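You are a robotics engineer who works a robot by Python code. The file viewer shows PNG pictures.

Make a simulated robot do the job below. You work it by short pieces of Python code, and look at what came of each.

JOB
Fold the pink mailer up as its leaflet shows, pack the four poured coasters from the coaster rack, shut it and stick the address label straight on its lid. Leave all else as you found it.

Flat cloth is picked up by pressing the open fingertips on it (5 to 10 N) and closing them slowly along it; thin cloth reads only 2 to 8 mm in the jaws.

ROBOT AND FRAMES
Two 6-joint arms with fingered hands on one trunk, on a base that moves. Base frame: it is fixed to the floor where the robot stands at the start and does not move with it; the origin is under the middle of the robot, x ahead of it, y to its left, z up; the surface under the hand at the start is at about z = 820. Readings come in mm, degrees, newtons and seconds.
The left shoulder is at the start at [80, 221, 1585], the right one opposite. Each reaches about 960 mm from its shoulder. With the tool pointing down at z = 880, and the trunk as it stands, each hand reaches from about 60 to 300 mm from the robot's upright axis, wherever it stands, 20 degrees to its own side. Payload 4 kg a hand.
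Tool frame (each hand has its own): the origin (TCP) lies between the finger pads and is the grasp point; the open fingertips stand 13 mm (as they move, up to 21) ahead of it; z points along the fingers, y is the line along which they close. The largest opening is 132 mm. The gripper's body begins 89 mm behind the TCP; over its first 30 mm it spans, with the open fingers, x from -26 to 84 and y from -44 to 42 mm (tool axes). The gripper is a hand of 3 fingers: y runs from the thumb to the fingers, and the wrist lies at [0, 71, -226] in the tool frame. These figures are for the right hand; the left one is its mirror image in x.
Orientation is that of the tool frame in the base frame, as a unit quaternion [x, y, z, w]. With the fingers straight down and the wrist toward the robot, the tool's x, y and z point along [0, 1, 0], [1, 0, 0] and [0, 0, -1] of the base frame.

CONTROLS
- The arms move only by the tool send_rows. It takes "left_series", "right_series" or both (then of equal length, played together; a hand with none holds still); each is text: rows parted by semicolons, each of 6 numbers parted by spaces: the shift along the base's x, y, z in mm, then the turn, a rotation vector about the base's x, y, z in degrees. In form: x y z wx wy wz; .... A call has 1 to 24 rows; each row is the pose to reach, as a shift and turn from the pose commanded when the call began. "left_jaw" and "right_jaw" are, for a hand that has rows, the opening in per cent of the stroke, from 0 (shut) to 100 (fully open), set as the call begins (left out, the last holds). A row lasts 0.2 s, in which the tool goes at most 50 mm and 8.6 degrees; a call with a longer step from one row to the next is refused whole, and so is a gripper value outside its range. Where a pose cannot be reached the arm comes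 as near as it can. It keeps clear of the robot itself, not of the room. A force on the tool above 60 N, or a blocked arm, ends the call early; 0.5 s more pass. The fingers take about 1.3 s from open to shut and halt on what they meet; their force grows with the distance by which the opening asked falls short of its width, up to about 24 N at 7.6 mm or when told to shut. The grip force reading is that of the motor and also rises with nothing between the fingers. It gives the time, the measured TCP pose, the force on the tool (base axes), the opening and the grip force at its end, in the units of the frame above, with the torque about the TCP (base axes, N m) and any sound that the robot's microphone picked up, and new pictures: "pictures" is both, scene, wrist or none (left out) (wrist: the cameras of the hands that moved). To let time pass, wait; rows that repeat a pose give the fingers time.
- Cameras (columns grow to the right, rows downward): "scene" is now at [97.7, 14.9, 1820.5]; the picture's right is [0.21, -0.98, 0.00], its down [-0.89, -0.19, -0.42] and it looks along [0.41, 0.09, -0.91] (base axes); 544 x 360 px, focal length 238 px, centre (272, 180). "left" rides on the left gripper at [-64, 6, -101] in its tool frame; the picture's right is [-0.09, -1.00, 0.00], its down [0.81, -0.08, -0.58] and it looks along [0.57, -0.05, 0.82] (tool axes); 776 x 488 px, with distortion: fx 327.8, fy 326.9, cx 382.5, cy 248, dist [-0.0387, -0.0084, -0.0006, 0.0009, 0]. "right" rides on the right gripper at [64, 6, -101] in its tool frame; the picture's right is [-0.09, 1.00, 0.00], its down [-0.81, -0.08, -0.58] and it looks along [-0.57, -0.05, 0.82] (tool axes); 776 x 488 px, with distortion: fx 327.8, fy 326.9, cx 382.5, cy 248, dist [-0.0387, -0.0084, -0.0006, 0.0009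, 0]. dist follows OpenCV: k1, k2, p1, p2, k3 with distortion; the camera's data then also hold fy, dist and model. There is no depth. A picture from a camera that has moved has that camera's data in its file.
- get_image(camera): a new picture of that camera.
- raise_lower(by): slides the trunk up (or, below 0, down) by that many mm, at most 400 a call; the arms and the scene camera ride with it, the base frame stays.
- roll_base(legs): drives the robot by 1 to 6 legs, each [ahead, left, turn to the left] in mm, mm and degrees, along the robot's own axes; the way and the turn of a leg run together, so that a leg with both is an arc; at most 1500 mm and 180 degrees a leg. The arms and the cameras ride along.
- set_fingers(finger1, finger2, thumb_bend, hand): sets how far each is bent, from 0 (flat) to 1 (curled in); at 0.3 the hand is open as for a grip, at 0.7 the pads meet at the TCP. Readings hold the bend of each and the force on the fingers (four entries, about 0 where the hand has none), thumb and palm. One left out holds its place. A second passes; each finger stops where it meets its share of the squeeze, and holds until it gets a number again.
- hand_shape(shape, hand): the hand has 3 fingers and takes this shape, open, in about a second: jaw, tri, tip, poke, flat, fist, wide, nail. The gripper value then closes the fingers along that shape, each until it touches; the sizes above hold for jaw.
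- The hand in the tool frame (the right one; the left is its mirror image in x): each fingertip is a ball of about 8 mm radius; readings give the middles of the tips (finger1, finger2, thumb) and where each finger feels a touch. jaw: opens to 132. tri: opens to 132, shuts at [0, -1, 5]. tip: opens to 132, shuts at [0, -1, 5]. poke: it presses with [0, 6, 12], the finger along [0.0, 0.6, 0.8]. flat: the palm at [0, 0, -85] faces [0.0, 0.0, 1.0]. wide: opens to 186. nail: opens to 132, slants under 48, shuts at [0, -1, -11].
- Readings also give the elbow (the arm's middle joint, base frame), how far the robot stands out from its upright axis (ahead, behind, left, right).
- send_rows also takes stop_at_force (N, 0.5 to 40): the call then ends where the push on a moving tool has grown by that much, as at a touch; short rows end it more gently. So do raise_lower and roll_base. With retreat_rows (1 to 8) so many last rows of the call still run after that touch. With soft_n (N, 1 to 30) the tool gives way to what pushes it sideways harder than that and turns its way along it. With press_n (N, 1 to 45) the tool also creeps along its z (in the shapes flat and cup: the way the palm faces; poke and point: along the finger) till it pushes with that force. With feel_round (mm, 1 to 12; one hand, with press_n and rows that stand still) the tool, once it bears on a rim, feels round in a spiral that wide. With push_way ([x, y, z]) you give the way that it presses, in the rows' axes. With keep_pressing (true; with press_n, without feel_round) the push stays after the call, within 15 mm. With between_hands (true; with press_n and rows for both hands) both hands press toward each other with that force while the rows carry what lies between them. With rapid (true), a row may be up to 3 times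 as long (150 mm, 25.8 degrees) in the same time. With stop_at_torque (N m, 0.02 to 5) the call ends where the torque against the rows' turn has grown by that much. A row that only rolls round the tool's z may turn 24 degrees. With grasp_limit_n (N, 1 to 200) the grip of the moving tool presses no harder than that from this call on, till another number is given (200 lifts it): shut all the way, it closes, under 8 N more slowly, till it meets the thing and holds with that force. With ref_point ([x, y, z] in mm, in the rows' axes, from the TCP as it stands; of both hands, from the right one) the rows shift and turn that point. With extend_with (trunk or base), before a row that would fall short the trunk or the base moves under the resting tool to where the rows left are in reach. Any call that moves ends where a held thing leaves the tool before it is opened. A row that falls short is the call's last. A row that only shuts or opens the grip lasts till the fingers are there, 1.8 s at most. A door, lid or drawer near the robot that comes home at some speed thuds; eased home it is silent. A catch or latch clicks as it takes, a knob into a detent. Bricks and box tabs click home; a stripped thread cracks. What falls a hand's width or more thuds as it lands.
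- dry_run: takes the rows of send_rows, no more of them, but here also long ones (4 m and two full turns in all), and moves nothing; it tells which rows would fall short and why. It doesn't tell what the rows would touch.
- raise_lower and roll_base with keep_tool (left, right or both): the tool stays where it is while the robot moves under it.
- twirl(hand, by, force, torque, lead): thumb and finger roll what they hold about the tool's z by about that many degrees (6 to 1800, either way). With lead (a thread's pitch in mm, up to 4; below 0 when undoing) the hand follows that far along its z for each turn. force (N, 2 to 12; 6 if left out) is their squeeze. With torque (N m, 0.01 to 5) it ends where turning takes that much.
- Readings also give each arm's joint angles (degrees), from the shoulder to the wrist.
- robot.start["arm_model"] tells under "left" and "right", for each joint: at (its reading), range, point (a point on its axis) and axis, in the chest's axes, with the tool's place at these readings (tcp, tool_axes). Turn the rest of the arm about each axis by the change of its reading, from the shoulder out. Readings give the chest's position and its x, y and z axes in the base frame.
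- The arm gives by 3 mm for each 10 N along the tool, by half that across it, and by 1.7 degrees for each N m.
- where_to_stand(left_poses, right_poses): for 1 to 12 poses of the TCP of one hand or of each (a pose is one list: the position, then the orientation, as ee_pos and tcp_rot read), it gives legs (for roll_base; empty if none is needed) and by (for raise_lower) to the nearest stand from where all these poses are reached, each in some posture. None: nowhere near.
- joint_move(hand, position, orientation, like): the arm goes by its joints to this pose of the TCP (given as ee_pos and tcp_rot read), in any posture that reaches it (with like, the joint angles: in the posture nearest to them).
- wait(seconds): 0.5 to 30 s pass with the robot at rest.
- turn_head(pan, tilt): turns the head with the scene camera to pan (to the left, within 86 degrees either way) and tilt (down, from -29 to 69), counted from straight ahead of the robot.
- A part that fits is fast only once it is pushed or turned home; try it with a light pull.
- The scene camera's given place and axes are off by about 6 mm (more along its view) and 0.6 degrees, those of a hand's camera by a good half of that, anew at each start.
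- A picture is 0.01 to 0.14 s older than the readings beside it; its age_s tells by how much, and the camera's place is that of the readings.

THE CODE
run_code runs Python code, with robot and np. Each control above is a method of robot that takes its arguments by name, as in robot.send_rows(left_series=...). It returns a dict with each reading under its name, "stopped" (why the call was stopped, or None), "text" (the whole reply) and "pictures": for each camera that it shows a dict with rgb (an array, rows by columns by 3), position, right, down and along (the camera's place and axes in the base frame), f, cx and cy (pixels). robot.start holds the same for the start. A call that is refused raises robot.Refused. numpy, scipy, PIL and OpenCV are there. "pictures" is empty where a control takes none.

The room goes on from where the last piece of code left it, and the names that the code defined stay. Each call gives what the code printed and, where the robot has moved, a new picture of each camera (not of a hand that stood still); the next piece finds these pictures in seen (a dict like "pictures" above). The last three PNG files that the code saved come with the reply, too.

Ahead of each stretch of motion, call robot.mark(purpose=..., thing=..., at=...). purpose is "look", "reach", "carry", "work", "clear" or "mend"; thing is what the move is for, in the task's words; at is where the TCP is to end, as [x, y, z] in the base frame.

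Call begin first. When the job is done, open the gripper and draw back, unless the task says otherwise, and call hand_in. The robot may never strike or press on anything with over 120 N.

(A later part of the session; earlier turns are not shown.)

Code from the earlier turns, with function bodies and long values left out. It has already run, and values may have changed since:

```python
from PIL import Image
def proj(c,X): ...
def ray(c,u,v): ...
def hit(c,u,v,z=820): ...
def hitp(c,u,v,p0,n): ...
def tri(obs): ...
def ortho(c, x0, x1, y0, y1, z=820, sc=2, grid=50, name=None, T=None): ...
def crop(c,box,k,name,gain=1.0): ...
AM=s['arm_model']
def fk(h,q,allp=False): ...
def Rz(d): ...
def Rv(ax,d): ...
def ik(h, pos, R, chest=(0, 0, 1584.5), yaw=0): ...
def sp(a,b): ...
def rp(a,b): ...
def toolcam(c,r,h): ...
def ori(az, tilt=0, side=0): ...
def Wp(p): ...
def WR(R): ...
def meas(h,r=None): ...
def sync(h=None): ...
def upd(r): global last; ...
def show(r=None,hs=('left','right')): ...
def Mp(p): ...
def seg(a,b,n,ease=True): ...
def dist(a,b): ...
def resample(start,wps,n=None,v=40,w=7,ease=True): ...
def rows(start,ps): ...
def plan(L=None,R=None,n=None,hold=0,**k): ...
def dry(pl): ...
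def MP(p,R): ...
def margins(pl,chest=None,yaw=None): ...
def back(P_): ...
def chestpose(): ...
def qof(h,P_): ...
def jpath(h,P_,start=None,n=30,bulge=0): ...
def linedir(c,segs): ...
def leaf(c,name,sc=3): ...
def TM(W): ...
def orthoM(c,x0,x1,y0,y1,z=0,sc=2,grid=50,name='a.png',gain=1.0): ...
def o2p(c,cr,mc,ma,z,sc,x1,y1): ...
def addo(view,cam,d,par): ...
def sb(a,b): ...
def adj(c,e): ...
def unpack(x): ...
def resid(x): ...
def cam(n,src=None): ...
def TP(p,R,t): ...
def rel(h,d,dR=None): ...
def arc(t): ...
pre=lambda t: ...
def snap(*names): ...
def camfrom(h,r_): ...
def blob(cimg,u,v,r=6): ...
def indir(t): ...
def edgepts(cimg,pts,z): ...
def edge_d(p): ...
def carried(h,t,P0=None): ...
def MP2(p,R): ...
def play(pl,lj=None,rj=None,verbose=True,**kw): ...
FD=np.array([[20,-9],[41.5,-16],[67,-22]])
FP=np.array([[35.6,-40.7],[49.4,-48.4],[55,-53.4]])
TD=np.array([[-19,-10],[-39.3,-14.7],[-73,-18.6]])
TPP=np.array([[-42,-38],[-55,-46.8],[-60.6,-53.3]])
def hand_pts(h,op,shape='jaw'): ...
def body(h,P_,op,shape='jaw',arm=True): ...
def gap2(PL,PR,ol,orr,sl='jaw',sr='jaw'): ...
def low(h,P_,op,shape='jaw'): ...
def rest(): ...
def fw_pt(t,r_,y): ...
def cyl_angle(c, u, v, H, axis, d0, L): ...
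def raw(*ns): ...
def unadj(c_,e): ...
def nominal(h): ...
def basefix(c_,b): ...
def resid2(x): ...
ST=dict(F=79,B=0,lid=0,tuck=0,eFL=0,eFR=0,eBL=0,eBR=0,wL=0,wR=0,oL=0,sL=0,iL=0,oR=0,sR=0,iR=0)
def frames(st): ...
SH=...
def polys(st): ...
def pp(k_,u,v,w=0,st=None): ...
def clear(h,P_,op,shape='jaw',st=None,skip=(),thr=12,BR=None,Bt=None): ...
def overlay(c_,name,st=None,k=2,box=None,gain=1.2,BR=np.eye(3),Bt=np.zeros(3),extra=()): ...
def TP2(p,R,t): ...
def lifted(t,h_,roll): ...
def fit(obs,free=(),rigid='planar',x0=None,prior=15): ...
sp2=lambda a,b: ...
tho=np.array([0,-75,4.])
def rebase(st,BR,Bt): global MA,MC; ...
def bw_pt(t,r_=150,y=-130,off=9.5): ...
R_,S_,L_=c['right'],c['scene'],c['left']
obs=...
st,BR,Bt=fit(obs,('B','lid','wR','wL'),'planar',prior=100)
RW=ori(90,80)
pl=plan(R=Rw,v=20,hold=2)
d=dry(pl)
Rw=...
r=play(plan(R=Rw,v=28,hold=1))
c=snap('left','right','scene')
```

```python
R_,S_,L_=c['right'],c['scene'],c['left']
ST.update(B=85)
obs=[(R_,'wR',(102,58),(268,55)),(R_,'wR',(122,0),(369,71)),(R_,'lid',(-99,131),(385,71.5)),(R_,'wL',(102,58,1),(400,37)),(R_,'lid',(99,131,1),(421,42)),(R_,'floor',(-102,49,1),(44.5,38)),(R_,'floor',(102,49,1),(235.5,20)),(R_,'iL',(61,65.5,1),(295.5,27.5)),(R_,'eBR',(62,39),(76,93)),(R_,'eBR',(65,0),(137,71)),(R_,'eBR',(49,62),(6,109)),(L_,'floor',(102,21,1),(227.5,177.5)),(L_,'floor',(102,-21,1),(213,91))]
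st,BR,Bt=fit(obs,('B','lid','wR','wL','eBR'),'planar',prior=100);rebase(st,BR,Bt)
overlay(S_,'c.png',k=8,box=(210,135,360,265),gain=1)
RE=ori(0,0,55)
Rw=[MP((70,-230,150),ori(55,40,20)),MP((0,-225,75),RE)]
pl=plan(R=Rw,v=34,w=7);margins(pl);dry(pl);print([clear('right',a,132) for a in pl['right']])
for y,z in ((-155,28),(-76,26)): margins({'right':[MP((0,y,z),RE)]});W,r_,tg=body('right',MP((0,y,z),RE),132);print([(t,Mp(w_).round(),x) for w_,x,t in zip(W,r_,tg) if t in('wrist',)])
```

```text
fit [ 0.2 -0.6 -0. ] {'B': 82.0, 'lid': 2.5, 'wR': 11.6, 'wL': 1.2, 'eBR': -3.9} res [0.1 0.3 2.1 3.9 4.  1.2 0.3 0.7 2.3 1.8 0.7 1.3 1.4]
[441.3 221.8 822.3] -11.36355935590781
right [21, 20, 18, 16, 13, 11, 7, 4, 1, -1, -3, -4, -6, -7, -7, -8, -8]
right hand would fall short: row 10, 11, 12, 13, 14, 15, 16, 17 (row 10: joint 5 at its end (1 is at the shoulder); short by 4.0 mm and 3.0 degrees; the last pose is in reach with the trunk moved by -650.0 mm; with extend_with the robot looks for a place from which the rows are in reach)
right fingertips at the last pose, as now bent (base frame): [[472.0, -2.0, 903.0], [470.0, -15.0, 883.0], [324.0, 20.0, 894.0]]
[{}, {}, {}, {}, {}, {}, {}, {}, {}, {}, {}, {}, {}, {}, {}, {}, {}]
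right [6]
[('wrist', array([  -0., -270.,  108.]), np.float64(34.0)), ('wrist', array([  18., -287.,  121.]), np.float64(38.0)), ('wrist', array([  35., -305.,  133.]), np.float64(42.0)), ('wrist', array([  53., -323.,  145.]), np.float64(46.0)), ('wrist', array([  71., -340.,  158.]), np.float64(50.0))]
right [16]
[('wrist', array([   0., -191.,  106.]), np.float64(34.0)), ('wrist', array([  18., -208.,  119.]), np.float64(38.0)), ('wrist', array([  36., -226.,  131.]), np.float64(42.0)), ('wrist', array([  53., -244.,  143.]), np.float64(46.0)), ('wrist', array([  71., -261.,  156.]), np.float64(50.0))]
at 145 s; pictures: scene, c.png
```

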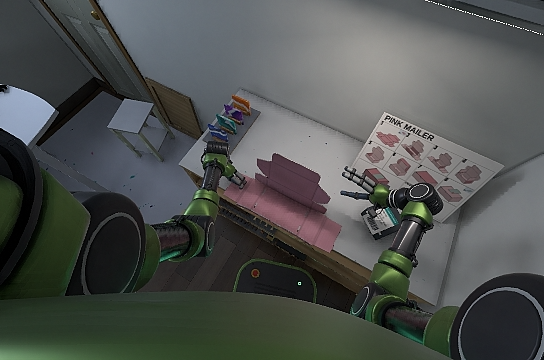

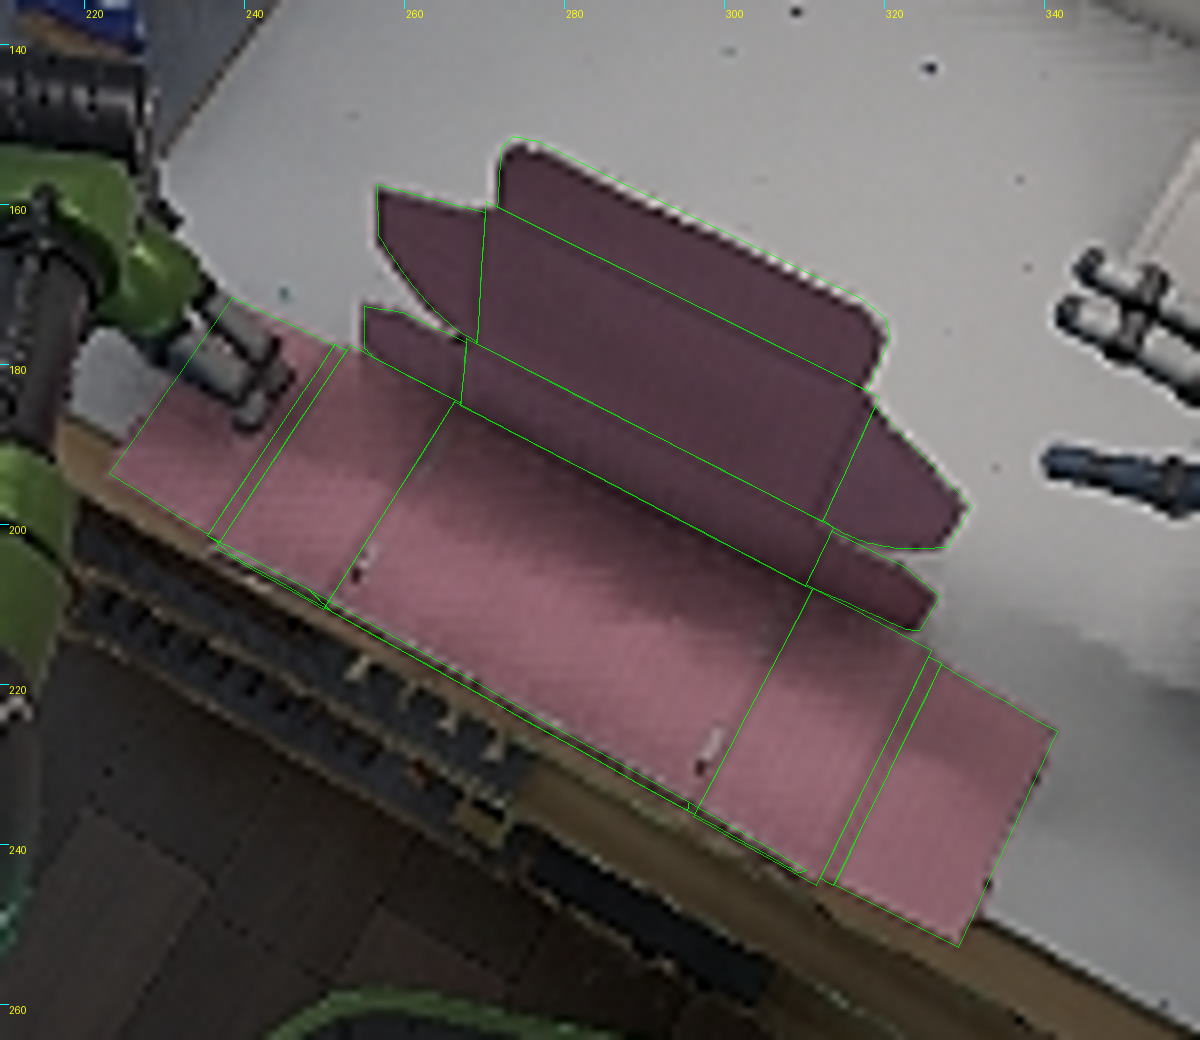

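```python
RE=ori(0,0,52)
Rw=[MP((75,-215,150),ori(58,48,14)),MP((15,-205,75),ori(14,20,44)),MP((0,-182,42),ori(0,5,51)),MP((0,-150,29),RE)]
pl=plan(R=Rw,v=34,w=7,hold=1);margins(pl);d=dry(pl)
JO=[0,39,132,186];FD=np.r_[FD[:3],[[87,-35]]];FP=np.r_[FP[:3],[[66,-60]]];TD=np.r_[TD[:3],[[-91,-33]]];TPP=np.r_[TPP[:3],[[-70,-60]]]
print([clear('right',a,186) for a in pl['right']],[low('right',a,186)[0] for a in pl['right']])
if 'every row is in reach' in d['text']:
    robot.mark(purpose='reach',thing='pink mailer, right corner tabs',at=list(Rw[-1][0]))
    r=upd(robot.hand_shape(shape='wide',hand='right'));print(r['right_fingertips'],r['right_opening'])
    r=play(pl)
```

```text
right [22, 21, 20, 19, 18, 17, 15, 13, 10, 8, 7, 6, 5, 4, 4, 4, 5, 6, 6]
every row is in reach
right fingertips at the last pose, as now bent (base frame): [[487.0, 72.0, 856.0], [485.0, 58.0, 837.0], [339.0, 93.0, 848.0]]
[{}, {}, {}, {}, {}, {}, {}, {}, {}, {}, {}, {}, {}, {}, {}, {}, {'eBR': (9, 'f_dist')}, {'eFR': (7, 't_mid'), 'eBR': (3, 'f_dist')}, {'eFR': (7, 't_mid'), 'eBR': (3, 'f_dist')}] [np.float64(91.7), np.float64(87.3), np.float64(82.7), np.float64(78.2), np.float64(74.0), np.float64(70.2), np.float64(66.9), np.float64(61.3), np.float64(54.9), np.float64(49.8), np.float64(45.8), np.float64(42.8), np.float64(40.7), np.float64(38.8), np.float64(32.5), np.float64(27.1), np.float64(18.3), np.float64(8.5), np.float64(8.5)]
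[[12.5, 101.0, -12.0], [-12.3, 102.1, -11.6], [-0.3, -101.7, -13.8]] 185.9
t 150.4 stopped: None
  right W [411.2  74.2 849.8] M [  -0.4 -150.7   27.5] err [-0.5 -0.6 -1.5] 0.5deg F [0.6 0.5 0.5] open 185.9 grip 0.1 [0.0, 0.0, 0.0, 0.0, 0.0, 0.0]
     tipsM [array([ 101.2, -152.7,   43.5]), array([ 101.7, -167.3,   24.2]), array([-103.2, -161.5,   36.9])] q [  14.   -5.    0.   68.   43. -109.  -20.]
   ["right joints allow a turn about the tool's z of: [190.0, -150.0]"]
at 150 s; pictures: scene, right
```

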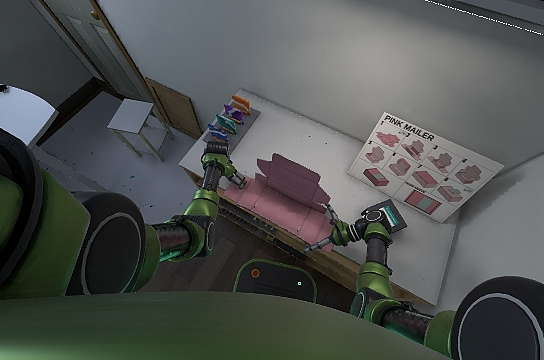

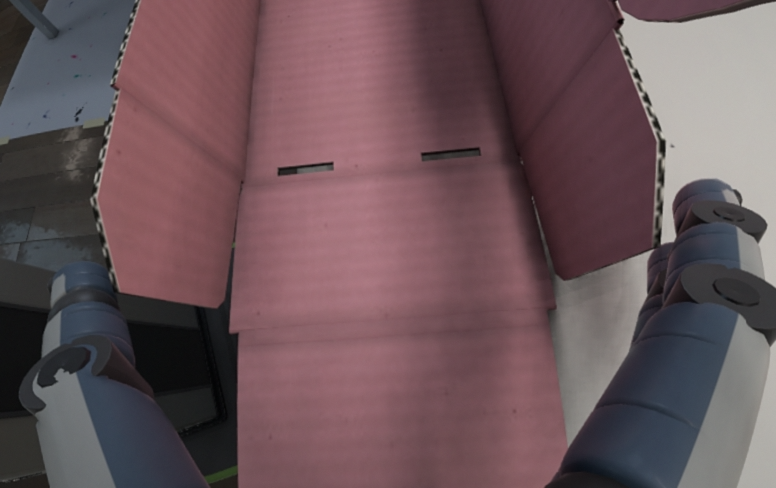

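```python
RE2=ori(-6,0,52)
ps=[MP((0,y,30),RE) for y in (-149,-147,-145,-143,-140,-136,-131)]+resample(MP((0,-131,30),RE),[MP((0,-85,29),RE2)],n=7,ease=False)
ps+=[ps[-1]]*3
robot.mark(purpose='work',thing='pink mailer, right corner tabs',at=list(ps[-1][0]))
r=play({'right':ps},rj=27);show(r,('left',))
```

```text
t 154.4 stopped: None
  right W [426.  139.1 852.2] M [  1.3 -84.1  29.9] err [1.5 0.6 0.9] 0.3deg F [ 0.2 -0.3  1.5] open 47.8 grip 0.9 [0.8, 0.0, 0.0, 0.0, 0.6, 0.0]
     tipsM [array([ 34.2, -75.8,  36.3]), array([ 32.8, -90.8,  16.7]), array([-30. , -78.4,  27.5])] q [  1.  -7.   0.  70.  54. -97.  -9.]
   ["right joints allow a turn about the tool's z of: [210.0, -330.0]"]
t 154.4 stopped: None
  left W [492.3 420.9 832. ] M [ 10.8 205.2   9.7] err [-0.9  6.5  7.1] 0.4deg F [-3.6  5.1 28. ] open 0.0 grip 4.9 [0.0, 17.1, 0.0, 0.0, 16.5, 0.0]
     tipsM [array([ -0.9, 198.3,   9.4]), array([ 22.8, 198.6,   9.7]), array([ 10.3, 204. ,   8.8])] q [  11.    8.    0.   66.   -7.  -71. -115.]
   ["right joints allow a turn about the tool's z of: [210.0, -330.0]"]
at 154 s; pictures: scene, right
```

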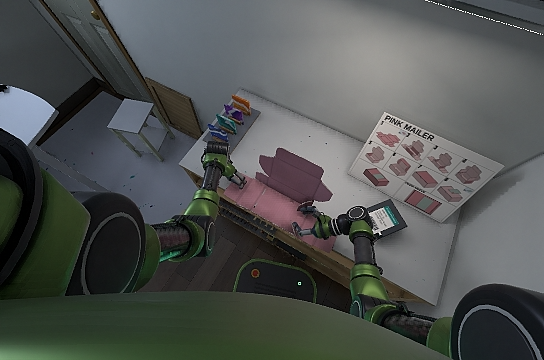

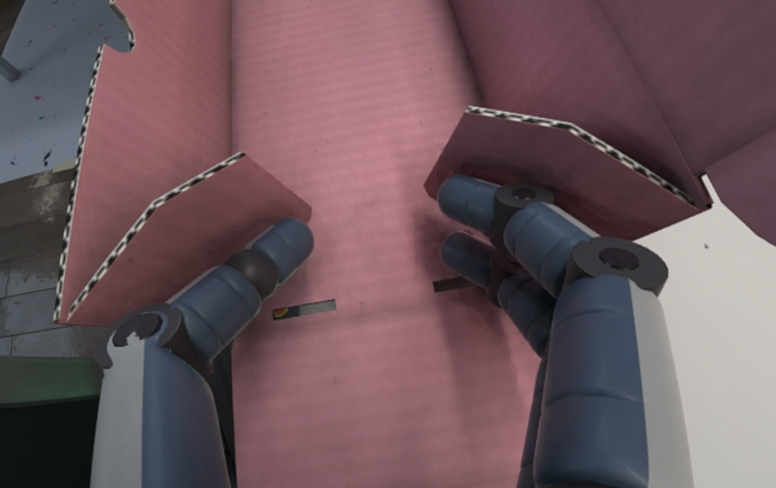

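```python
R_=cam('right');ST.update(eFR=130,eBR=130)
obs=[(R_,'floor',(-102,-49,1),(273,315)),(R_,'floor',(-102,-21,1),(335,305)),(R_,'floor',(-102,21,1),(434,287)),(R_,'eFR',(49,62),(244,153)),(R_,'eFR',(62,39),(152,205)),(R_,'eFR',(7,62),(310,212)),(R_,'F',(-105,67.5),(58,322)),(R_,'F',(-11,67.5),(101,46)),
(R_,'eBR',(49,62),(469,109)),(R_,'eBR',(62,39),(570,125)),(R_,'eBR',(7,62),(426,187)),(R_,'B',(-105,69),(711,205))]
st,BR,Bt=fit(obs,('F','B','eFR','eBR'),'planar',prior=100)
overlay(R_,'a.png',st=st,BR=BR,Bt=Bt)
```

```text
fit [-0.8  0.8 -0.1] {'F': 78.9, 'B': 75.9, 'eFR': 133.5, 'eBR': 134.5} res [0.4 0.5 0.8 4.1 6.3 2.2 1.6 0.9 1.4 3.7 2.7 3.5]
at 154 s; pictures: a.png
```

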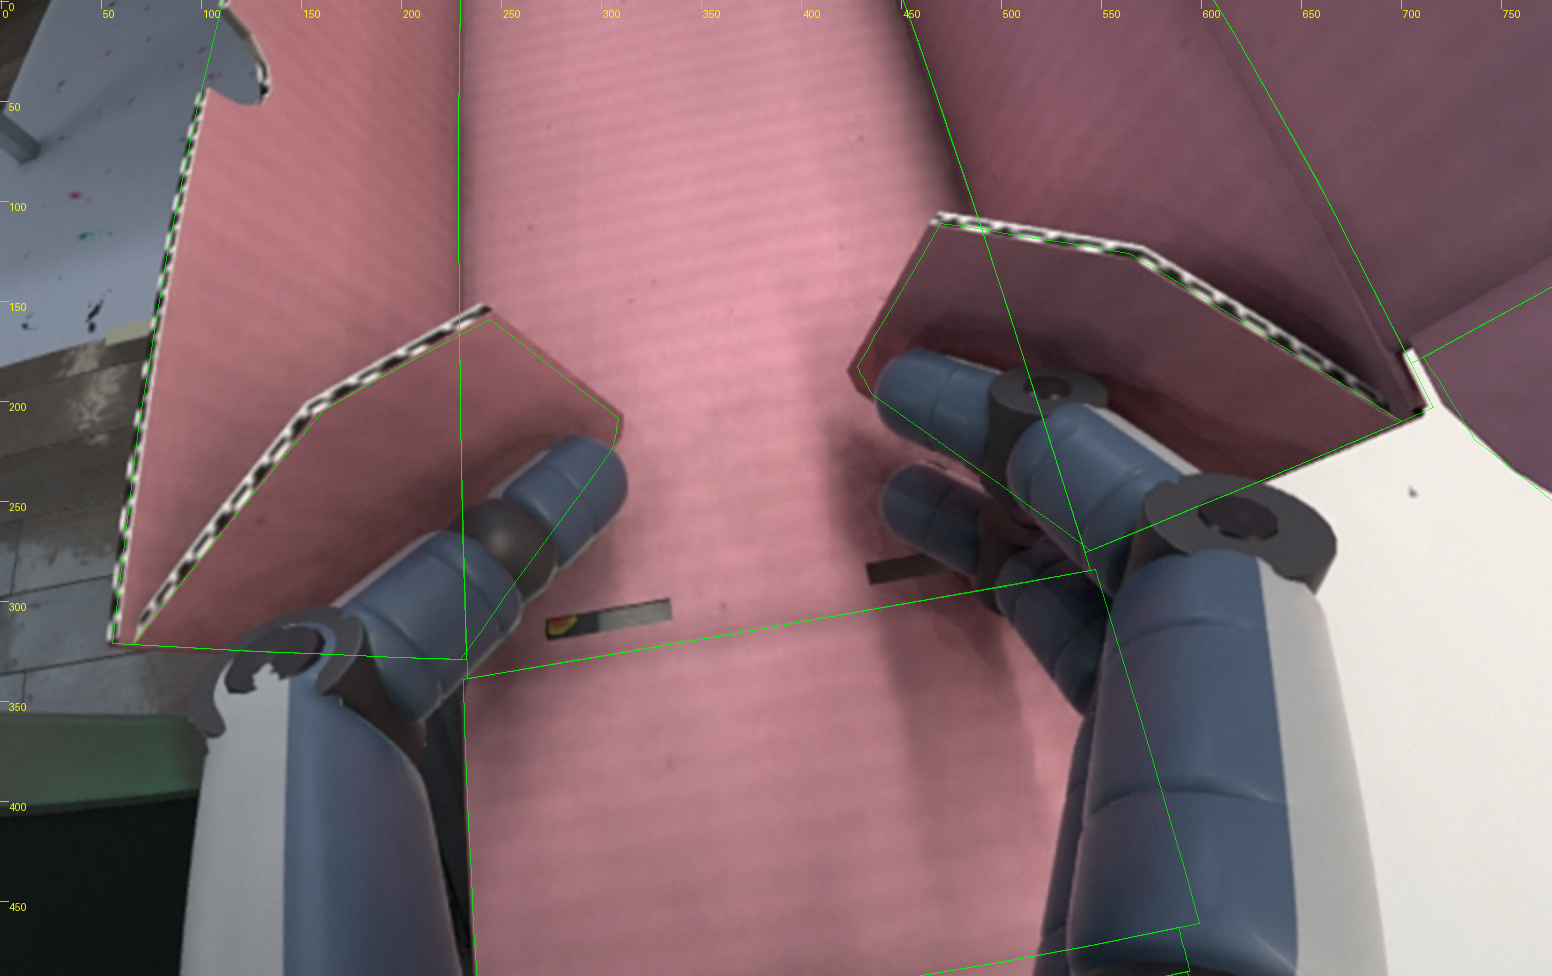

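```python
robot.mark(purpose='work',thing='pink mailer, right corner tabs',at=list(rel('right',(0,7,0))[0]))
r=play({'right':[rel('right',(0,3.5,0))]+[rel('right',(0,7,0))]*2})
r=upd(robot.wait(seconds=3));show(r,('right',))
Rw=[MP((0,-120,32),RE),MP((0,-155,45),ori(0,4,50))]
robot.mark(purpose='clear',thing='pink mailer, right corner tabs',at=list(Rw[-1][0]))
r=play(plan(R=Rw,v=22,hold=1))
```

```text
t 155.2 stopped: None
  right W [425.6 144.7 850.4] M [ -0.2 -78.7  28.1] err [-0.3 -0.7 -0.9] 0.4deg F [ 0.5 -0.8  0.4] open 49.0 grip 0.1 [0.7, 0.1, 0.0, 0.1, 0.6, 0.1]
     tipsM [array([ 32.8, -70.4,  34.5]), array([ 31.3, -85.4,  14.8]), array([-33.5, -72.4,  25.8])] q [ -0.  -6.   0.  69.  55. -96.  -8.]
   ["right joints allow a turn about the tool's z of: [180.0, -170.0]"]
t 158.4 stopped: None
  right W [427.1 145.4 850.7] M [  1.2 -77.7  28.4] err [ 1.2  0.  -0.6] 0.4deg F [-0.6 -0.2  0.4] open 49.2 grip 0.8 [0.5, 0.0, 0.2, 0.1, 0.6, 0.1]
     tipsM [array([ 34.1, -69.4,  34.8]), array([ 32.6, -84.4,  15.1]), array([-32.2, -71.4,  26.1])] q [ -0.  -6.   0.  69.  55. -96.  -8.]
t 159.7 stopped: stopped in row 5 (right hand): the held thing left the tool; the commanded pose is now the measured one
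  right W [415.7  89.9 858.9] M [   0.9 -134.4   36.6] err [0. 0. 0.] 0.0deg F [-0.5 -0.3 -0.4] open 50.6 grip 0.1 [0.0, 0.0, 0.0, 0.1, 0.0, 0.1]
     tipsM [array([  33.8, -124. ,   43.5]), array([  33.9, -138.8,   24.4]), array([ -32.8, -130.9,   33.6])] q [  10.   -7.    0.   72.   46. -106.  -16.]
   ["right joints allow a turn about the tool's z of: [180.0, -150.0]", 'stopped in row 5 (right hand): the held thing left the tool; the commanded pose is now the measured one']
at 160 s; pictures: scene, right
```

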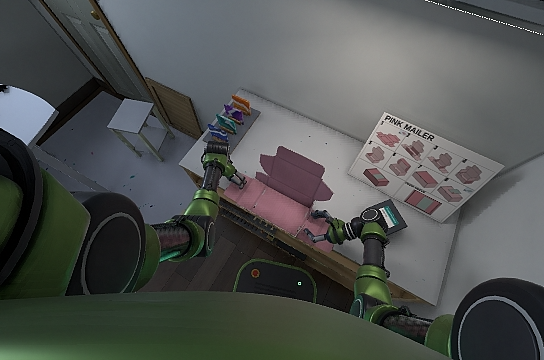

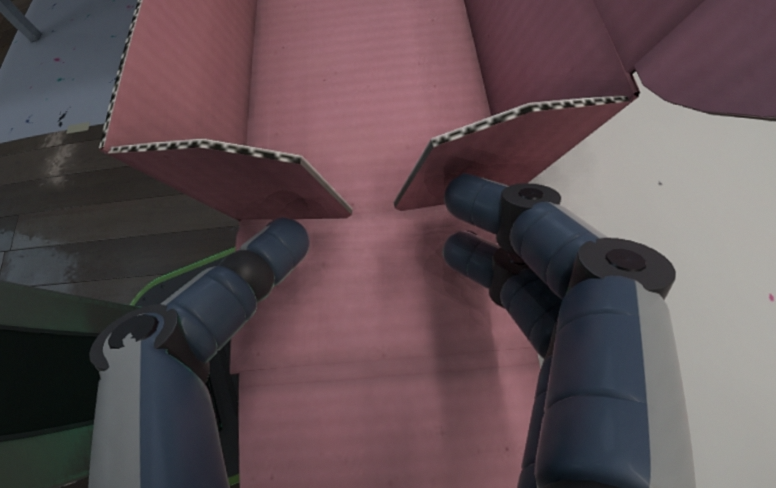

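```python
R_=cam('right');ST.update(eFR=80,eBR=80)
obs=[(R_,'eFR',(49,62),(301,159)),(R_,'eFR',(62,39),(207,143)),(R_,'eFR',(7,62),(352,212)),(R_,'F',(-105,67.5),(103,148)),(R_,'oR',(-68.5,68,1),(230,373)),
(R_,'eBR',(49,62),(433,143)),(R_,'eBR',(62,39),(532,106)),(R_,'eBR',(7,62),(396,203)),(R_,'B',(-105,69),(636,93))]
st,BR,Bt=fit(obs,('F','B','eFR','eBR'),'none',prior=100);ST.update(st)
# next: right hand holds the floor, left hand folds the left tabs
RHr=ori(90,18)
Rw=[MP((0,-165,75),ori(10,6,40)),MP((-5,-120,125),ori(55,16,16)),MP((-5,-50,105),ori(88,18,0)),MP((-3,-25,60),RHr),MP((-3,-22,18),RHr)]
pl=plan(R=Rw,v=34,w=7);margins(pl);print([clear('right',a,20,thr=10) for a in pl['right']]);dry(pl)
REl=ori(0,0,-52)
for y in (150,78): margins({'left':[MP((0,y,29),REl)]});print(gap2(MP((0,y,29),ori(6,0,-52)),Rw[-1],50,0))
```

```text
fit [] {'F': 76.3, 'B': 74.5, 'eFR': 82.1, 'eBR': 82.2} res [0.7 1.8 1.9 3.3 1.6 0.4 5.6 0.9 4. ]
right [6, 3, 0, -1, -2, -3, -4, -6, -7, -8, -6, -3, -1, 1, 3, 7, 11, 15, 18]
[{'eBR': (8, 'f_dist')}, {}, {}, {}, {}, {}, {}, {}, {}, {}, {}, {}, {}, {}, {}, {}, {}, {}, {'floor': (-2, 't_dist')}]
right hand would fall short: row 4, 5, 6, 7, 8, 9, 10, 11, 12, 13 (row 4: joint 5 at its end (1 is at the shoulder); short by 4.0 mm and 3.0 degrees; another posture of the arm reaches the last pose; with extend_with the robot looks for a place from which the rows are in reach)
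right fingertips at the last pose, as now bent (base frame): [[429.0, 235.0, 845.0], [452.0, 231.0, 845.0], [428.0, 171.0, 825.0]]
left [None]
(129, 'f_dist', 'f_mid')
left [None]
(60, 'f_dist', 'f_mid')
at 160 s; pictures: scene
```

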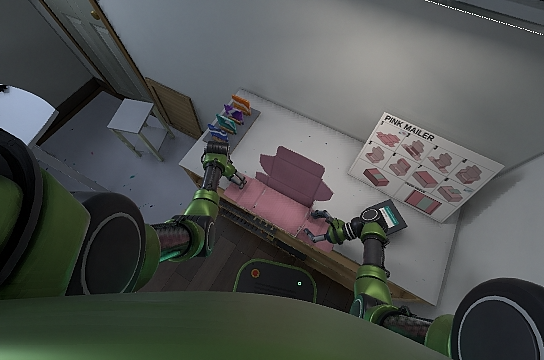

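```python
for side in (25,30,35,40):
    o=[]
    for y in (150,78):
        P_=MP((0,y,29),ori(0,0,-side));x=ik('left',*P_,*chestpose());o.append([(int(m),int(q[3])) for q,m in x if q[5]<0])
    print(side,o,clear('left',MP((0,150,29),ori(0,0,-side)),186,thr=15),clear('left',MP((0,84,29),ori(0,0,-side)),50,st=dict(eFL=135,eBL=135),thr=15))
for tl,sd in ((16,10),(20,10),(24,10),(20,5)):
    P_=MP((12,-58,12),ori(0,tl,sd));margins({'right':[P_]});print(tl,sd,clear('right',P_,0,thr=20),gap2(MP((0,78,29),ori(0,0,-35)),P_,50,0),gap2(MP((0,104,28),ori(-90,0)),P_,8,0),gap2(MP((0,88,45),ori(-90,10)),P_,64,0))
```

```text
25 [[(0, 50)], [(-1, 57)]] {'eFL': (3, 't_dist'), 'eBL': (-1, 'f_dist')} {'floor': (9, 'f_dist'), 'F': (14, 't_mid'), 'eFL': (2, 't_dist'), 'eBL': (-4, 'f_dist')}
30 [[(0, 44)], [(0, 53)]] {'eFL': (3, 't_dist'), 'eBL': (-1, 'f_dist')} {'floor': (9, 'f_dist'), 'F': (14, 't_mid'), 'eFL': (2, 't_dist'), 'eBL': (-4, 'f_dist')}
35 [[(2, 36)], [(0, 47)]] {'eFL': (3, 't_dist'), 'eBL': (-1, 'f_dist')} {'floor': (8, 'f_dist'), 'F': (14, 't_mid'), 'eFL': (2, 't_dist'), 'eBL': (-3, 'f_dist')}
40 [[(7, 22)], [(1, 40)]] {'eFL': (3, 't_dist'), 'eBL': (-1, 'f_dist')} {'floor': (7, 'f_dist'), 'F': (14, 't_mid'), 'eFL': (2, 't_dist'), 'eBL': (-3, 'f_dist')}
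right [26]
16 10 {'floor': (-4, 't_dist'), 'eBR': (19, 'f_prox')} (60, 'cam', 'cam') (34, 'wrist', 'wrist') (29, 'f_mid', 'cam')
right [30]
20 10 {'floor': (-5, 't_dist'), 'F': (20, 't_mid'), 'eBR': (20, 'f_prox')} (62, 'cam', 'cam') (32, 'wrist', 'wrist') (29, 'f_mid', 'cam')
right [34]
24 10 {'floor': (-5, 't_dist'), 'F': (17, 't_prox')} (64, 'cam', 'cam') (33, 'wrist', 'wrist') (29, 'f_mid', 'cam')
right [27]
20 5 {'floor': (-5, 't_dist'), 'F': (20, 't_mid')} (55, 'cam', 'cam') (12, 'wrist', 'wrist') (18, 'f_mid', 'cam')
at 160 s; pictures: none, as the robot has not moved
```

```python
import inspect
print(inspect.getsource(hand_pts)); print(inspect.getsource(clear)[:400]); print(SH)
S=snap('scene','left','right')
print(type(S))
```

```text
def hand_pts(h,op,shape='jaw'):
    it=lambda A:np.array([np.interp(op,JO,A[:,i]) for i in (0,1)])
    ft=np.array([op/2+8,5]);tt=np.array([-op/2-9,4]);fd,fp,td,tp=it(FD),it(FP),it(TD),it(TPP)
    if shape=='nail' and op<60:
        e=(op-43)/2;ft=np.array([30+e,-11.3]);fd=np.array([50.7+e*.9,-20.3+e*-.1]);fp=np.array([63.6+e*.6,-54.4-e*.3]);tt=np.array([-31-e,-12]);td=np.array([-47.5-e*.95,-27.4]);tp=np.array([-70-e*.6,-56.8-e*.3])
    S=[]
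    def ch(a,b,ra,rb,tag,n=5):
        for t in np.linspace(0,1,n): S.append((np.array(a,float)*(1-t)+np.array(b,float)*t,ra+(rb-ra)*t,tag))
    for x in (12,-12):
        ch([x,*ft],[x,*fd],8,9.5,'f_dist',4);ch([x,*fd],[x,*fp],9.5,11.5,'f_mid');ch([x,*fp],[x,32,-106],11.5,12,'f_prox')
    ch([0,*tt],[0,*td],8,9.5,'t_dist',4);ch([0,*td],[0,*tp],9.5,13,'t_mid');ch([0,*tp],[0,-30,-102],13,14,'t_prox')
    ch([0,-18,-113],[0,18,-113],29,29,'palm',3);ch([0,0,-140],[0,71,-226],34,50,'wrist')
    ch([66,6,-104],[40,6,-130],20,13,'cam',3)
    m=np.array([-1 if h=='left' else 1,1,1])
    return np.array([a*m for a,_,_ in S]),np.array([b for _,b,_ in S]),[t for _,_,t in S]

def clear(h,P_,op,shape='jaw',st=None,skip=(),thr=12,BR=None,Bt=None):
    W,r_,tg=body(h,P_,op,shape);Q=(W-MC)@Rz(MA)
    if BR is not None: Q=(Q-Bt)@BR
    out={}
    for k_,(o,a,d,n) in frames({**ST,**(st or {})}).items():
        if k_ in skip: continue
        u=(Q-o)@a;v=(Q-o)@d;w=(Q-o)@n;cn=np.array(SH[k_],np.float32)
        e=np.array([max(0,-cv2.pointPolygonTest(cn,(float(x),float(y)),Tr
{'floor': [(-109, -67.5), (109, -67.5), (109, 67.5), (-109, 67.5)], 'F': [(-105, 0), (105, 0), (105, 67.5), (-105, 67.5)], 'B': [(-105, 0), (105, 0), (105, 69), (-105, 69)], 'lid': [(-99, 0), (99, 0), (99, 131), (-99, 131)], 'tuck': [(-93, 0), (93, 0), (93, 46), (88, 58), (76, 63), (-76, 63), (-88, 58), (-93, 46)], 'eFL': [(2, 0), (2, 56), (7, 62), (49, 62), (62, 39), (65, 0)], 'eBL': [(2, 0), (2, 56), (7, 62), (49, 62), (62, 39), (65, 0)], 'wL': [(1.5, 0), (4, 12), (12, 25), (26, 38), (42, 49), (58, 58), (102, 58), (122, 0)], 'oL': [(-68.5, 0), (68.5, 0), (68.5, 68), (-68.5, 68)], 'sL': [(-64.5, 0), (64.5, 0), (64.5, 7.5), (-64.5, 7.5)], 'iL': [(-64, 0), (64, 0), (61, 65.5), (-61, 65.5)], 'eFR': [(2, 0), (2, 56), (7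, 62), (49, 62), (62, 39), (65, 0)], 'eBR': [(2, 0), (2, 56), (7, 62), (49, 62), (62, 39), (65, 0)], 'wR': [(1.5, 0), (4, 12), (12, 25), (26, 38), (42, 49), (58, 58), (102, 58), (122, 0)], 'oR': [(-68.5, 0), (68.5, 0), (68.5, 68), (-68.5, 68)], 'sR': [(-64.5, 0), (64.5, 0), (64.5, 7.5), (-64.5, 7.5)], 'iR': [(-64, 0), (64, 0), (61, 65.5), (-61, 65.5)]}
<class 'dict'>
at 160 s; pictures: none, as the robot has not moved
```

```python
overlay(S['scene'],'a.png',k=4,box=(150,60,430,280))
Image.fromarray(S['left']['rgb']).save('b.png')
overlay(S['right'],'c.png',k=2)
show()
```

```text
t 159.7 stopped: stopped in row 5 (right hand): the held thing left the tool; the commanded pose is now the measured one
  left W [491.8 420.8 831.9] M [ 10.3 205.    9.6] err [-1.4  6.4  7. ] 0.4deg F [-5.2  3.2 30.9] open 0.0 grip 4.7 [0.0, 19.3, 0.0, 0.0, 16.0, 0.1]
     tipsM [array([ -1.4, 198.1,   9.4]), array([ 22.3, 198.4,   9.6]), array([  9.8, 203.8,   8.7])] q [  11.    8.    0.   66.   -7.  -71. -115.]
  right W [415.7  89.9 858.9] M [   0.9 -134.4   36.6] err [0. 0. 0.] 0.0deg F [-0.5 -0.3 -0.4] open 50.6 grip 0.1 [0.0, 0.0, 0.0, 0.1, 0.0, 0.1]
     tipsM [array([  33.8, -124. ,   43.5]), array([  33.9, -138.8,   24.4]), array([ -32.8, -130.9,   33.6])] q [  10.   -7.    0.   72.   46. -106.  -16.]
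   ["right joints allow a turn about the tool's z of: [180.0, -150.0]", 'stopped in row 5 (right hand): the held thing left the tool; the commanded pose is now the measured one']
at 160 s; pictures: a.png, b.png, c.png
```

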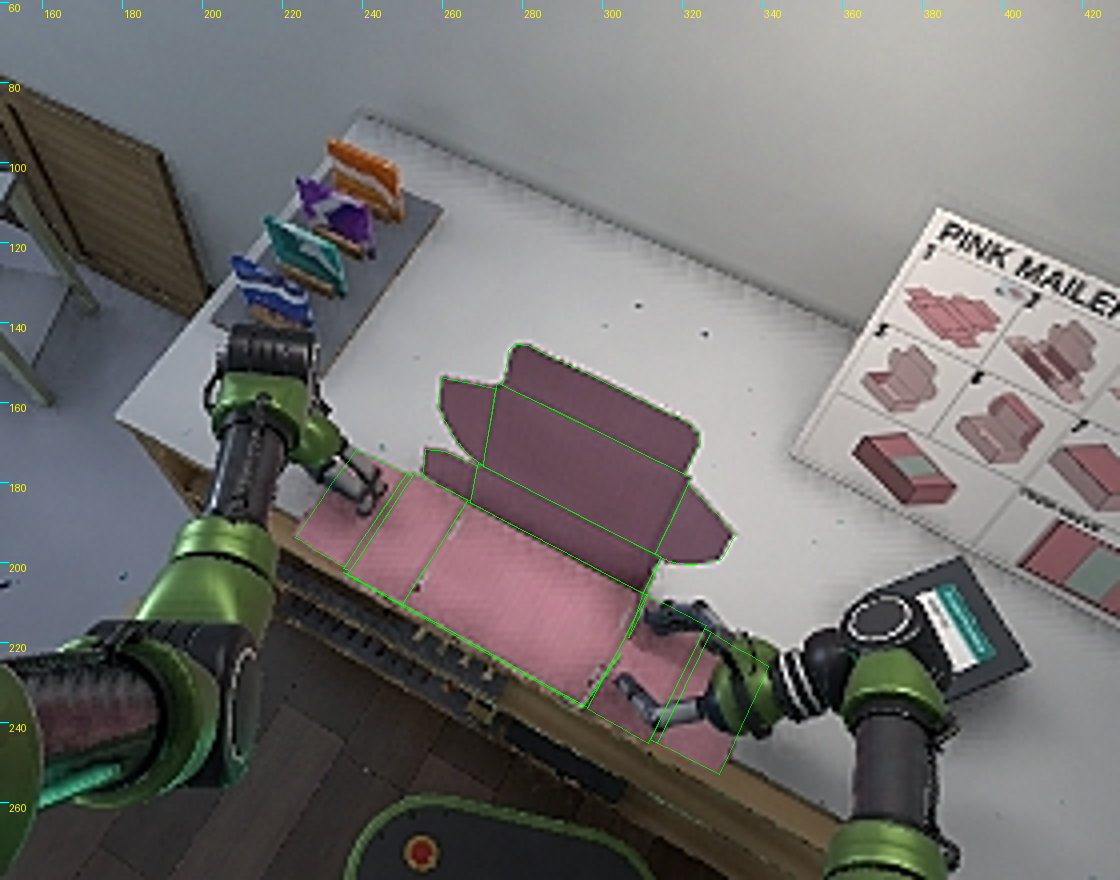

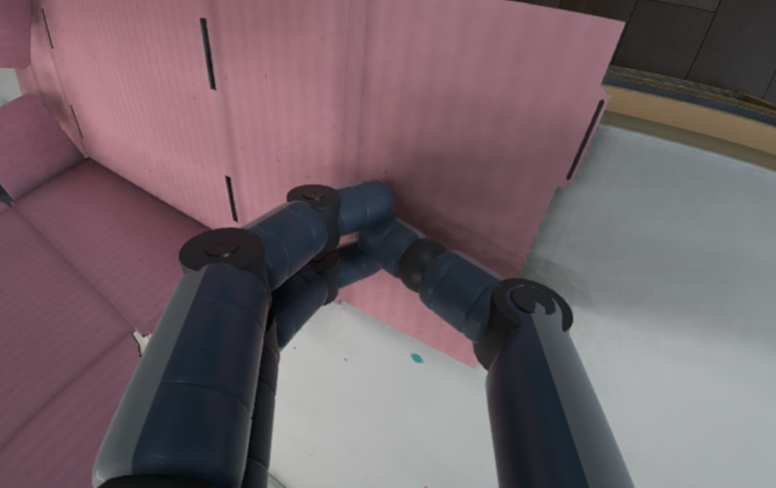

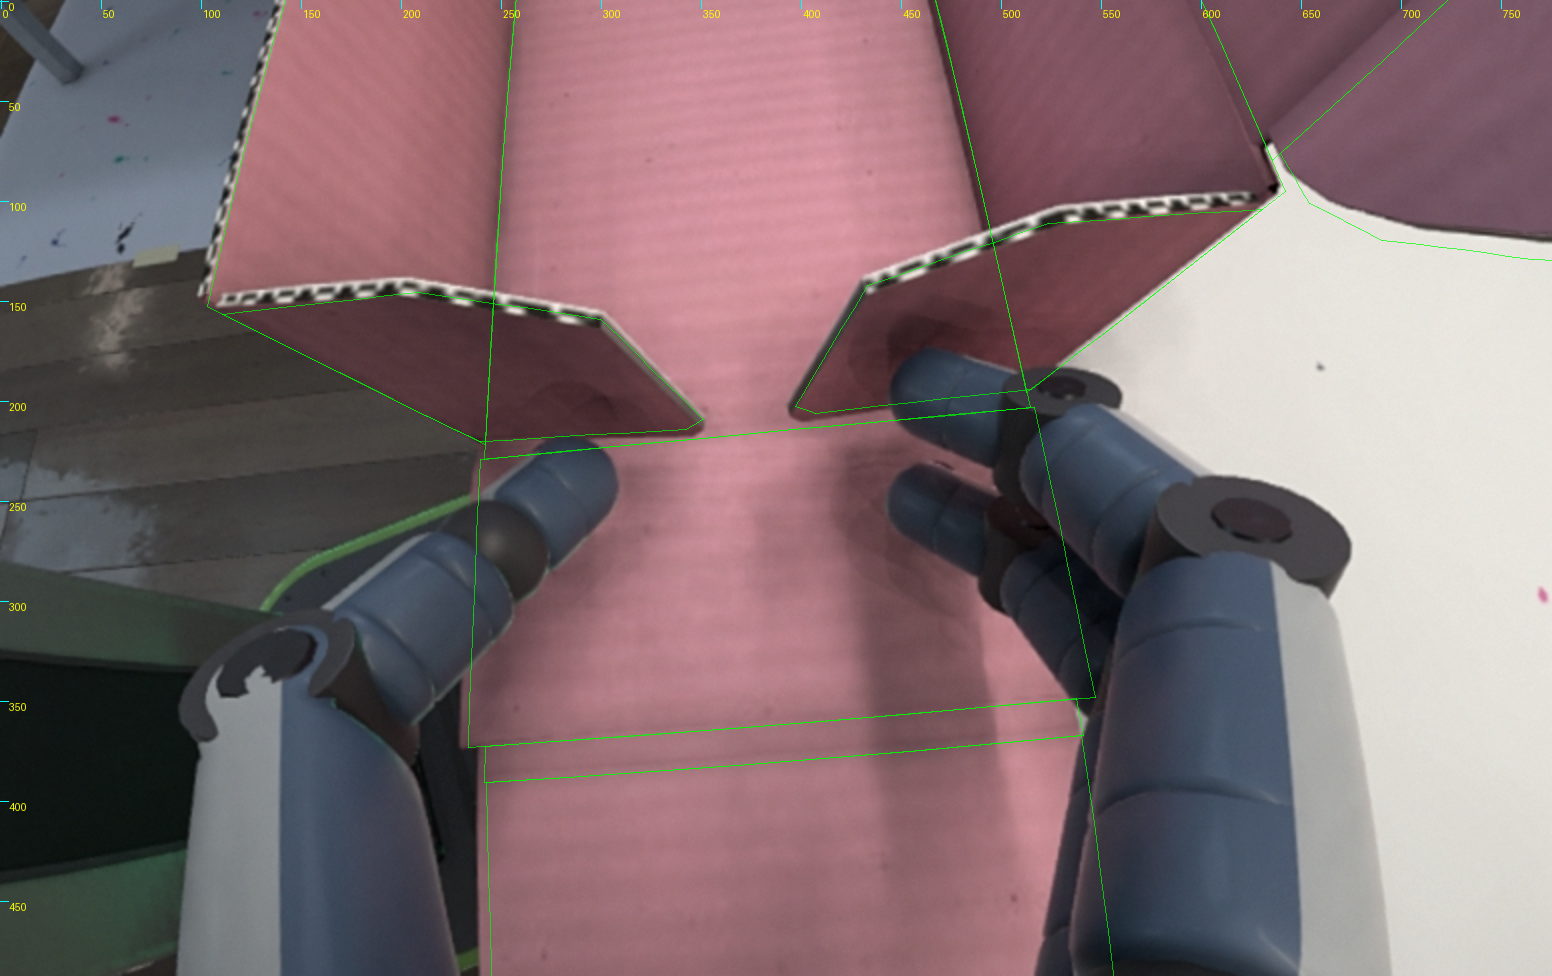

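```python
print(JO,FD,FP,TD,TPP,sep='\n')
print([round(float(edge_d(Wp((-43,y,0)))),1) for y in (-240,0,240)])
def mg(h,P_,chest=None,yaw=None):
    c,y=chestpose();c=c if chest is None else chest;y=y if yaw is None else yaw
    o=ik(h,P_[0],P_[1],c,y)
    return int([m for q,m in o if q[5]<=0][0]) if o else None
c0,y0=chestpose();print(c0,y0,Mp(c0))
for dz in (0,-30,-60):
    ch=c0+[0,0,dz];print('dz',dz)
    for sd in (-30,-35,-40,-45,-50):
        print(' ears',sd,[mg('left',MP((0,Y,29),ori(0,0,sd)),ch) for Y in (165,150,131,105,78)],[mg('left',MP((0,Y,29),ori(0,5,sd)),ch) for Y in (165,150,131,105,78)])
    print(' holdR',mg('right',MP((12,-58,5),ori(0,20,10)),ch))
    for h,g in (('left',1),('right',-1)):
        print(' wall',h,[mg(h,TP((X,g*s,z),ori(-90*g,t),(0,-25,4)),ch) for X,s,z,t in ((-55,262,-13,40),(-55,229,-13,40),(-20,215,60,40),(0,150,108,40),(0,75,98,35),(0,119,62,30),(0,119,40,15),(0,119,25,10),(0,119,25,0))])
```

```text
[0, 39, 132, 186]
[[ 20.   -9. ]
 [ 41.5 -16. ]
 [ 67.  -22. ]
 [ 87.  -35. ]]
[[ 35.6 -40.7]
 [ 49.4 -48.4]
 [ 55.  -53.4]
 [ 66.  -60. ]]
[[-19.  -10. ]
 [-39.3 -14.7]
 [-73.  -18.6]
 [-91.  -33. ]]
[[-42.  -38. ]
 [-55.  -46.8]
 [-60.6 -53.3]
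 [-70.  -60. ]]
[-0.2, 0.1, 0.4]
[  54.5  134.7 1554.9] 6.176949138008207 [-362.  -161.6  732.6]
dz 0
 ears -30 [1, 0, 0, 0, 0] [2, 1, 1, 0, 0]
 ears -35 [3, 2, 1, 0, 0] [3, 2, 1, 1, 1]
 ears -40 [None, 7, 4, 2, 1] [5, 4, 3, 2, 1]
 ears -45 [None, None, None, 7, 4] [None, 10, 6, 4, 3]
 ears -50 [None, None, None, None, None] [None, None, None, 11, 6]
 holdR 31
 wall left [40, 42, 29, 21, 22, 29, 31, 32, 28]
 wall right [38, 39, 32, 22, 17, 20, 11, 10, 3]
dz -30
 ears -30 [-6, -6, -7, -7, -7] [-4, -5, -5, -5, -4]
 ears -35 [-5, -5, -6, -6, -6] [-4, -4, -5, -5, -4]
 ears -40 [-3, -4, -5, -6, -6] [-3, -4, -4, -4, -4]
 ears -45 [0, -1, -3, -4, -5] [-1, -2, -3, -4, -4]
 ears -50 [None, None, 2, -1, -3] [3, 0, -1, -2, -3]
 holdR 26
 wall left [37, 36, 24, 16, 17, 24, 26, 27, 24]
 wall right [36, 37, 27, 17, 12, 15, 6, 5, -1]
dz -60
 ears -30 [-12, -12, -13, -13, -12] [-10, -10, -10, -10, -10]
 ears -35 [-12, -12, -12, -13, -12] [-10, -10, -11, -10, -10]
 ears -40 [-11, -11, -12, -12, -12] [-10, -10, -10, -10, -10]
 ears -45 [-9, -10, -11, -12, -12] [-9, -10, -10, -10, -10]
 ears -50 [-6, -8, -9, -10, -11] [-8, -9, -9, -10, -10]
 holdR 22
 wall left [32, 31, 19, 11, 12, 19, 21, 23, 20]
 wall right [35, 36, 22, 12, 7, 10, 1, 0, -5]
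at 160 s; pictures: none, as the robot has not moved
```

```python
print(AM['left']['range'])
for P_ in (MP((0,150,29),ori(0,0,-38)),MP((0,78,29),ori(0,0,-38)),MP((0,150,29),ori(180,0,50)),MP((0,78,29),ori(180,0,50)),MP((0,150,29),ori(180,0,40))):
    print([(q.round(),round(m)) for q,m in ik('left',P_[0],P_[1],c0,y0)])
for dz in (0,15,30):
  for tl in (0,5,10):
    for sd in (-30,-35,-40,-45):
        print(dz,tl,sd,[mg('left',MP((0,Y,29),ori(0,tl,sd)),c0+[0,0,dz]) for Y in (165,150,131,105,78)])
for sd in (-30,-35,-40,-45):
    print(sd)
    for Y,op in ((150,186),(149,160),(143,120),(137,80),(131,50),(105,50),(78,50)):
        stt={'eFL':0,'eBL':0}
        print('  ',Y,op,clear('left',MP((0,Y,29),ori(0,0,sd)),op,'wide',skip=('eFL','eBL'),thr=14))
```

```text
[[-107.0, 107.0], [-66.0, 124.0], [0.0, 0.0], [2.0, 147.0], [-164.0, 164.0], [-115.0, 115.0], [-172.0, 172.0]]
[(array([  10.,   28.,    0.,   30.,    8., -110.,  -42.]), 5), (array([  10.,   28.,    0.,   30., -172.,  110.,  138.]), -8)]
[(array([   1.,   20.,    0.,   44.,   15., -114.,  -34.]), 1), (array([   1.,   20.,    0.,   44., -165.,  114.,  146.]), -1)]
[(array([ 24.,   9.,   0.,  52.,  66., -71., 129.]), 43), (array([  24.,    9.,    0.,   52., -114.,   71.,  -51.]), 44)]
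[(array([ 15.,   1.,   0.,  62.,  68., -65., 134.]), 38), (array([  15.,    1.,    0.,   62., -112.,   65.,  -46.]), 50)]
[(array([ 21.,   3.,   0.,  66.,  59., -66., 132.]), 40), (array([  21.,    3.,    0.,   66., -121.,   66.,  -48.]), 43)]
0 0 -30 [1, 0, 0, 0, 0]
0 0 -35 [3, 2, 1, 0, 0]
0 0 -40 [None, 7, 4, 2, 1]
0 0 -45 [None, None, None, 7, 4]
0 5 -30 [2, 1, 1, 0, 0]
0 5 -35 [3, 2, 1, 1, 1]
0 5 -40 [5, 4, 3, 2, 1]
0 5 -45 [None, 10, 6, 4, 3]
0 10 -30 [3, 3, 3, 3, 3]
0 10 -35 [3, 3, 3, 3, 3]
0 10 -40 [4, 4, 3, 3, 3]
0 10 -45 [8, 6, 5, 4, 3]
15 0 -30 [6, 5, 4, 3, 2]
15 0 -35 [12, 8, 6, 4, 4]
15 0 -40 [None, None, None, 8, 6]
15 0 -45 [None, None, None, None, None]
15 5 -30 [5, 5, 4, 4, 4]
15 5 -35 [7, 6, 5, 4, 4]
15 5 -40 [13, 10, 8, 6, 5]
15 5 -45 [None, None, None, 10, 8]
15 10 -30 [6, 6, 6, 6, 6]
15 10 -35 [7, 7, 6, 6, 6]
15 10 -40 [9, 8, 7, 6, 6]
15 10 -45 [None, 13, 10, 8, 7]
30 0 -30 [13, 11, 9, 7, 6]
30 0 -35 [None, None, None, 11, 9]
30 0 -40 [None, None, None, None, None]
30 0 -45 [None, None, None, None, None]
30 5 -30 [10, 9, 8, 7, 7]
30 5 -35 [14, 12, 10, 9, 8]
30 5 -40 [None, None, None, 12, 10]
30 5 -45 [None, None, None, None, None]
30 10 -30 [10, 10, 9, 9, 9]
30 10 -35 [12, 11, 10, 10, 9]
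30 10 -40 [17, 14, 12, 11, 10]
30 10 -45 [None, None, None, 15, 12]
-30
   150 186 {}
   149 160 {}
   143 120 {'oL': (9, 'f_dist')}
   137 80 {'oL': (9, 'f_dist')}
   131 50 {'oL': (9, 'f_dist')}
   105 50 {'floor': (9, 'f_dist'), 'oL': (9, 'f_dist')}
   78 50 {'floor': (9, 'f_dist'), 'F': (14, 't_mid')}
-35
   150 186 {}
   149 160 {}
   143 120 {'oL': (8, 'f_dist')}
   137 80 {'oL': (8, 'f_dist')}
   131 50 {'oL': (8, 'f_dist')}
   105 50 {'floor': (8, 'f_dist'), 'oL': (8, 'f_dist')}
   78 50 {'floor': (8, 'f_dist'), 'F': (13, 't_mid')}
-40
   150 186 {}
   149 160 {}
   143 120 {'oL': (7, 'f_dist')}
   137 80 {'oL': (7, 'f_dist')}
   131 50 {'oL': (7, 'f_dist')}
   105 50 {'floor': (8, 'f_dist'), 'oL': (7, 'f_dist')}
   78 50 {'floor': (7, 'f_dist'), 'F': (13, 't_mid')}
-45
   150 186 {}
   149 160 {}
   143 120 {'oL': (7, 'f_dist')}
   137 80 {'oL': (7, 'f_dist')}
   131 50 {'oL': (7, 'f_dist')}
   105 50 {'floor': (7, 'f_dist'), 'oL': (7, 'f_dist')}
   78 50 {'floor': (7, 'f_dist'), 'F': (13, 't_mid')}
at 160 s; pictures: none, as the robot has not moved
```

```python
HR=ori(0,22,10)
RE=ori(0,3,-39)
Rw=[MP((3,-138,70),ori(0,12,44)),MP((7,-122,97),ori(0,23,33)),MP((11,-85,98),ori(0,27,19)),MP((12,-62,70),ori(0,25,12)),MP((12,-58,17),HR)]
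Lw=[MP((9,208,35),ori(-84,31,-2)),MP((5,215,58),ori(-45,22,-22)),MP((0,205,50),ori(0,6,-34))]
pl=plan(L=Lw,R=Rw)
print(len(pl['left']));margins(pl)
n=len(pl['left'])
for i,(a,b) in enumerate(zip(pl['left'],pl['right'])):
    ol=min(132,i*20);orr=max(0,50-i*20)
    print(i,Mp(a[0]).round(),Mp(b[0]).round(),clear('left',a,ol),clear('right',b,orr))
print(clear('left',pl['left'][-1],186,'wide'))
for Y,z,tl,sd in ((190,42,5,-36),(175,35,4,-37),(160,30,3,-38),(150,29,3,-39)):
    P_=MP((0,Y,z),ori(0,tl,sd));print(Y,mg('left',P_),clear('left',P_,186,'wide'))
print(gap2(MP((0,78,29),RE),MP((12,-58,9),HR),50,0))
for s,z,t in ((75,98,35),(95,85,35),(119,62,30),(119,40,15),(119,25,5)):
    print(gap2(TP((0,s,z),ori(-90,t),(0,-21,4)),MP((12,-58,9),HR),24,0))
```

```text
15
left [40, 35, 32, 28, 24, 19, 15, 10, 8, 5, 3, 2, 1, 0, 0]
right [9, 10, 12, 15, 18, 23, 27, 29, 30, 29, 28, 27, 28, 30, 31]
0 [ 10. 205.  23.] [   1. -135.   43.] {'iL': (5, 't_dist')} {'eFR': (10, 't_dist'), 'eBR': (5, 'f_dist')}
1 [  9. 208.  36.] [   2. -136.   51.] {} {'eFR': (9, 't_dist'), 'eBR': (4, 'f_dist')}
2 [  8. 209.  39.] [   2. -137.   60.] {'iL': (11, 't_dist')} {'eFR': (11, 't_dist'), 'eBR': (5, 'f_dist')}
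3 [  8. 210.  43.] [   3. -138.   70.] {'iL': (10, 't_dist')} {'eBR': (11, 'f_dist')}
4 [  7. 211.  46.] [   4. -133.   78.] {'iL': (10, 't_dist')} {}
5 [  6. 213.  50.] [   5. -128.   86.] {'iL': (11, 't_dist')} {}
6 [  6. 214.  54.] [   7. -123.   95.] {} {}
7 [  5. 215.  58.] [   8. -113.   97.] {} {}
8 [  4. 213.  57.] [   9. -100.   98.] {} {}
9 [  3. 211.  55.] [ 11. -88.  98.] {} {}
10 [  2. 210.  54.] [ 11. -74.  85.] {} {}
11 [  2. 208.  53.] [ 12. -62.  69.] {} {}
12 [  1. 207.  52.] [ 12. -60.  49.] {} {}
13 [  0. 206.  51.] [ 12. -59.  31.] {} {}
14 [ -0. 205.  50.] [ 12. -58.  17.] {} {'floor': (0, 't_dist')}
{}
190 1 {}
175 2 {'eBL': (8, 'f_dist')}
160 4 {'eFL': (7, 't_dist'), 'eBL': (3, 'f_dist')}
150 4 {'eFL': (1, 't_mid'), 'eBL': (-1, 'f_dist')}
(70, 'cam', 'cam')
(24, 'f_dist', 'cam')
(43, 'f_dist', 'cam')
(63, 'f_dist', 'cam')
(49, 'f_mid', 'cam')
(45, 'f_prox', 'cam')
at 160 s; pictures: none, as the robot has not moved
```

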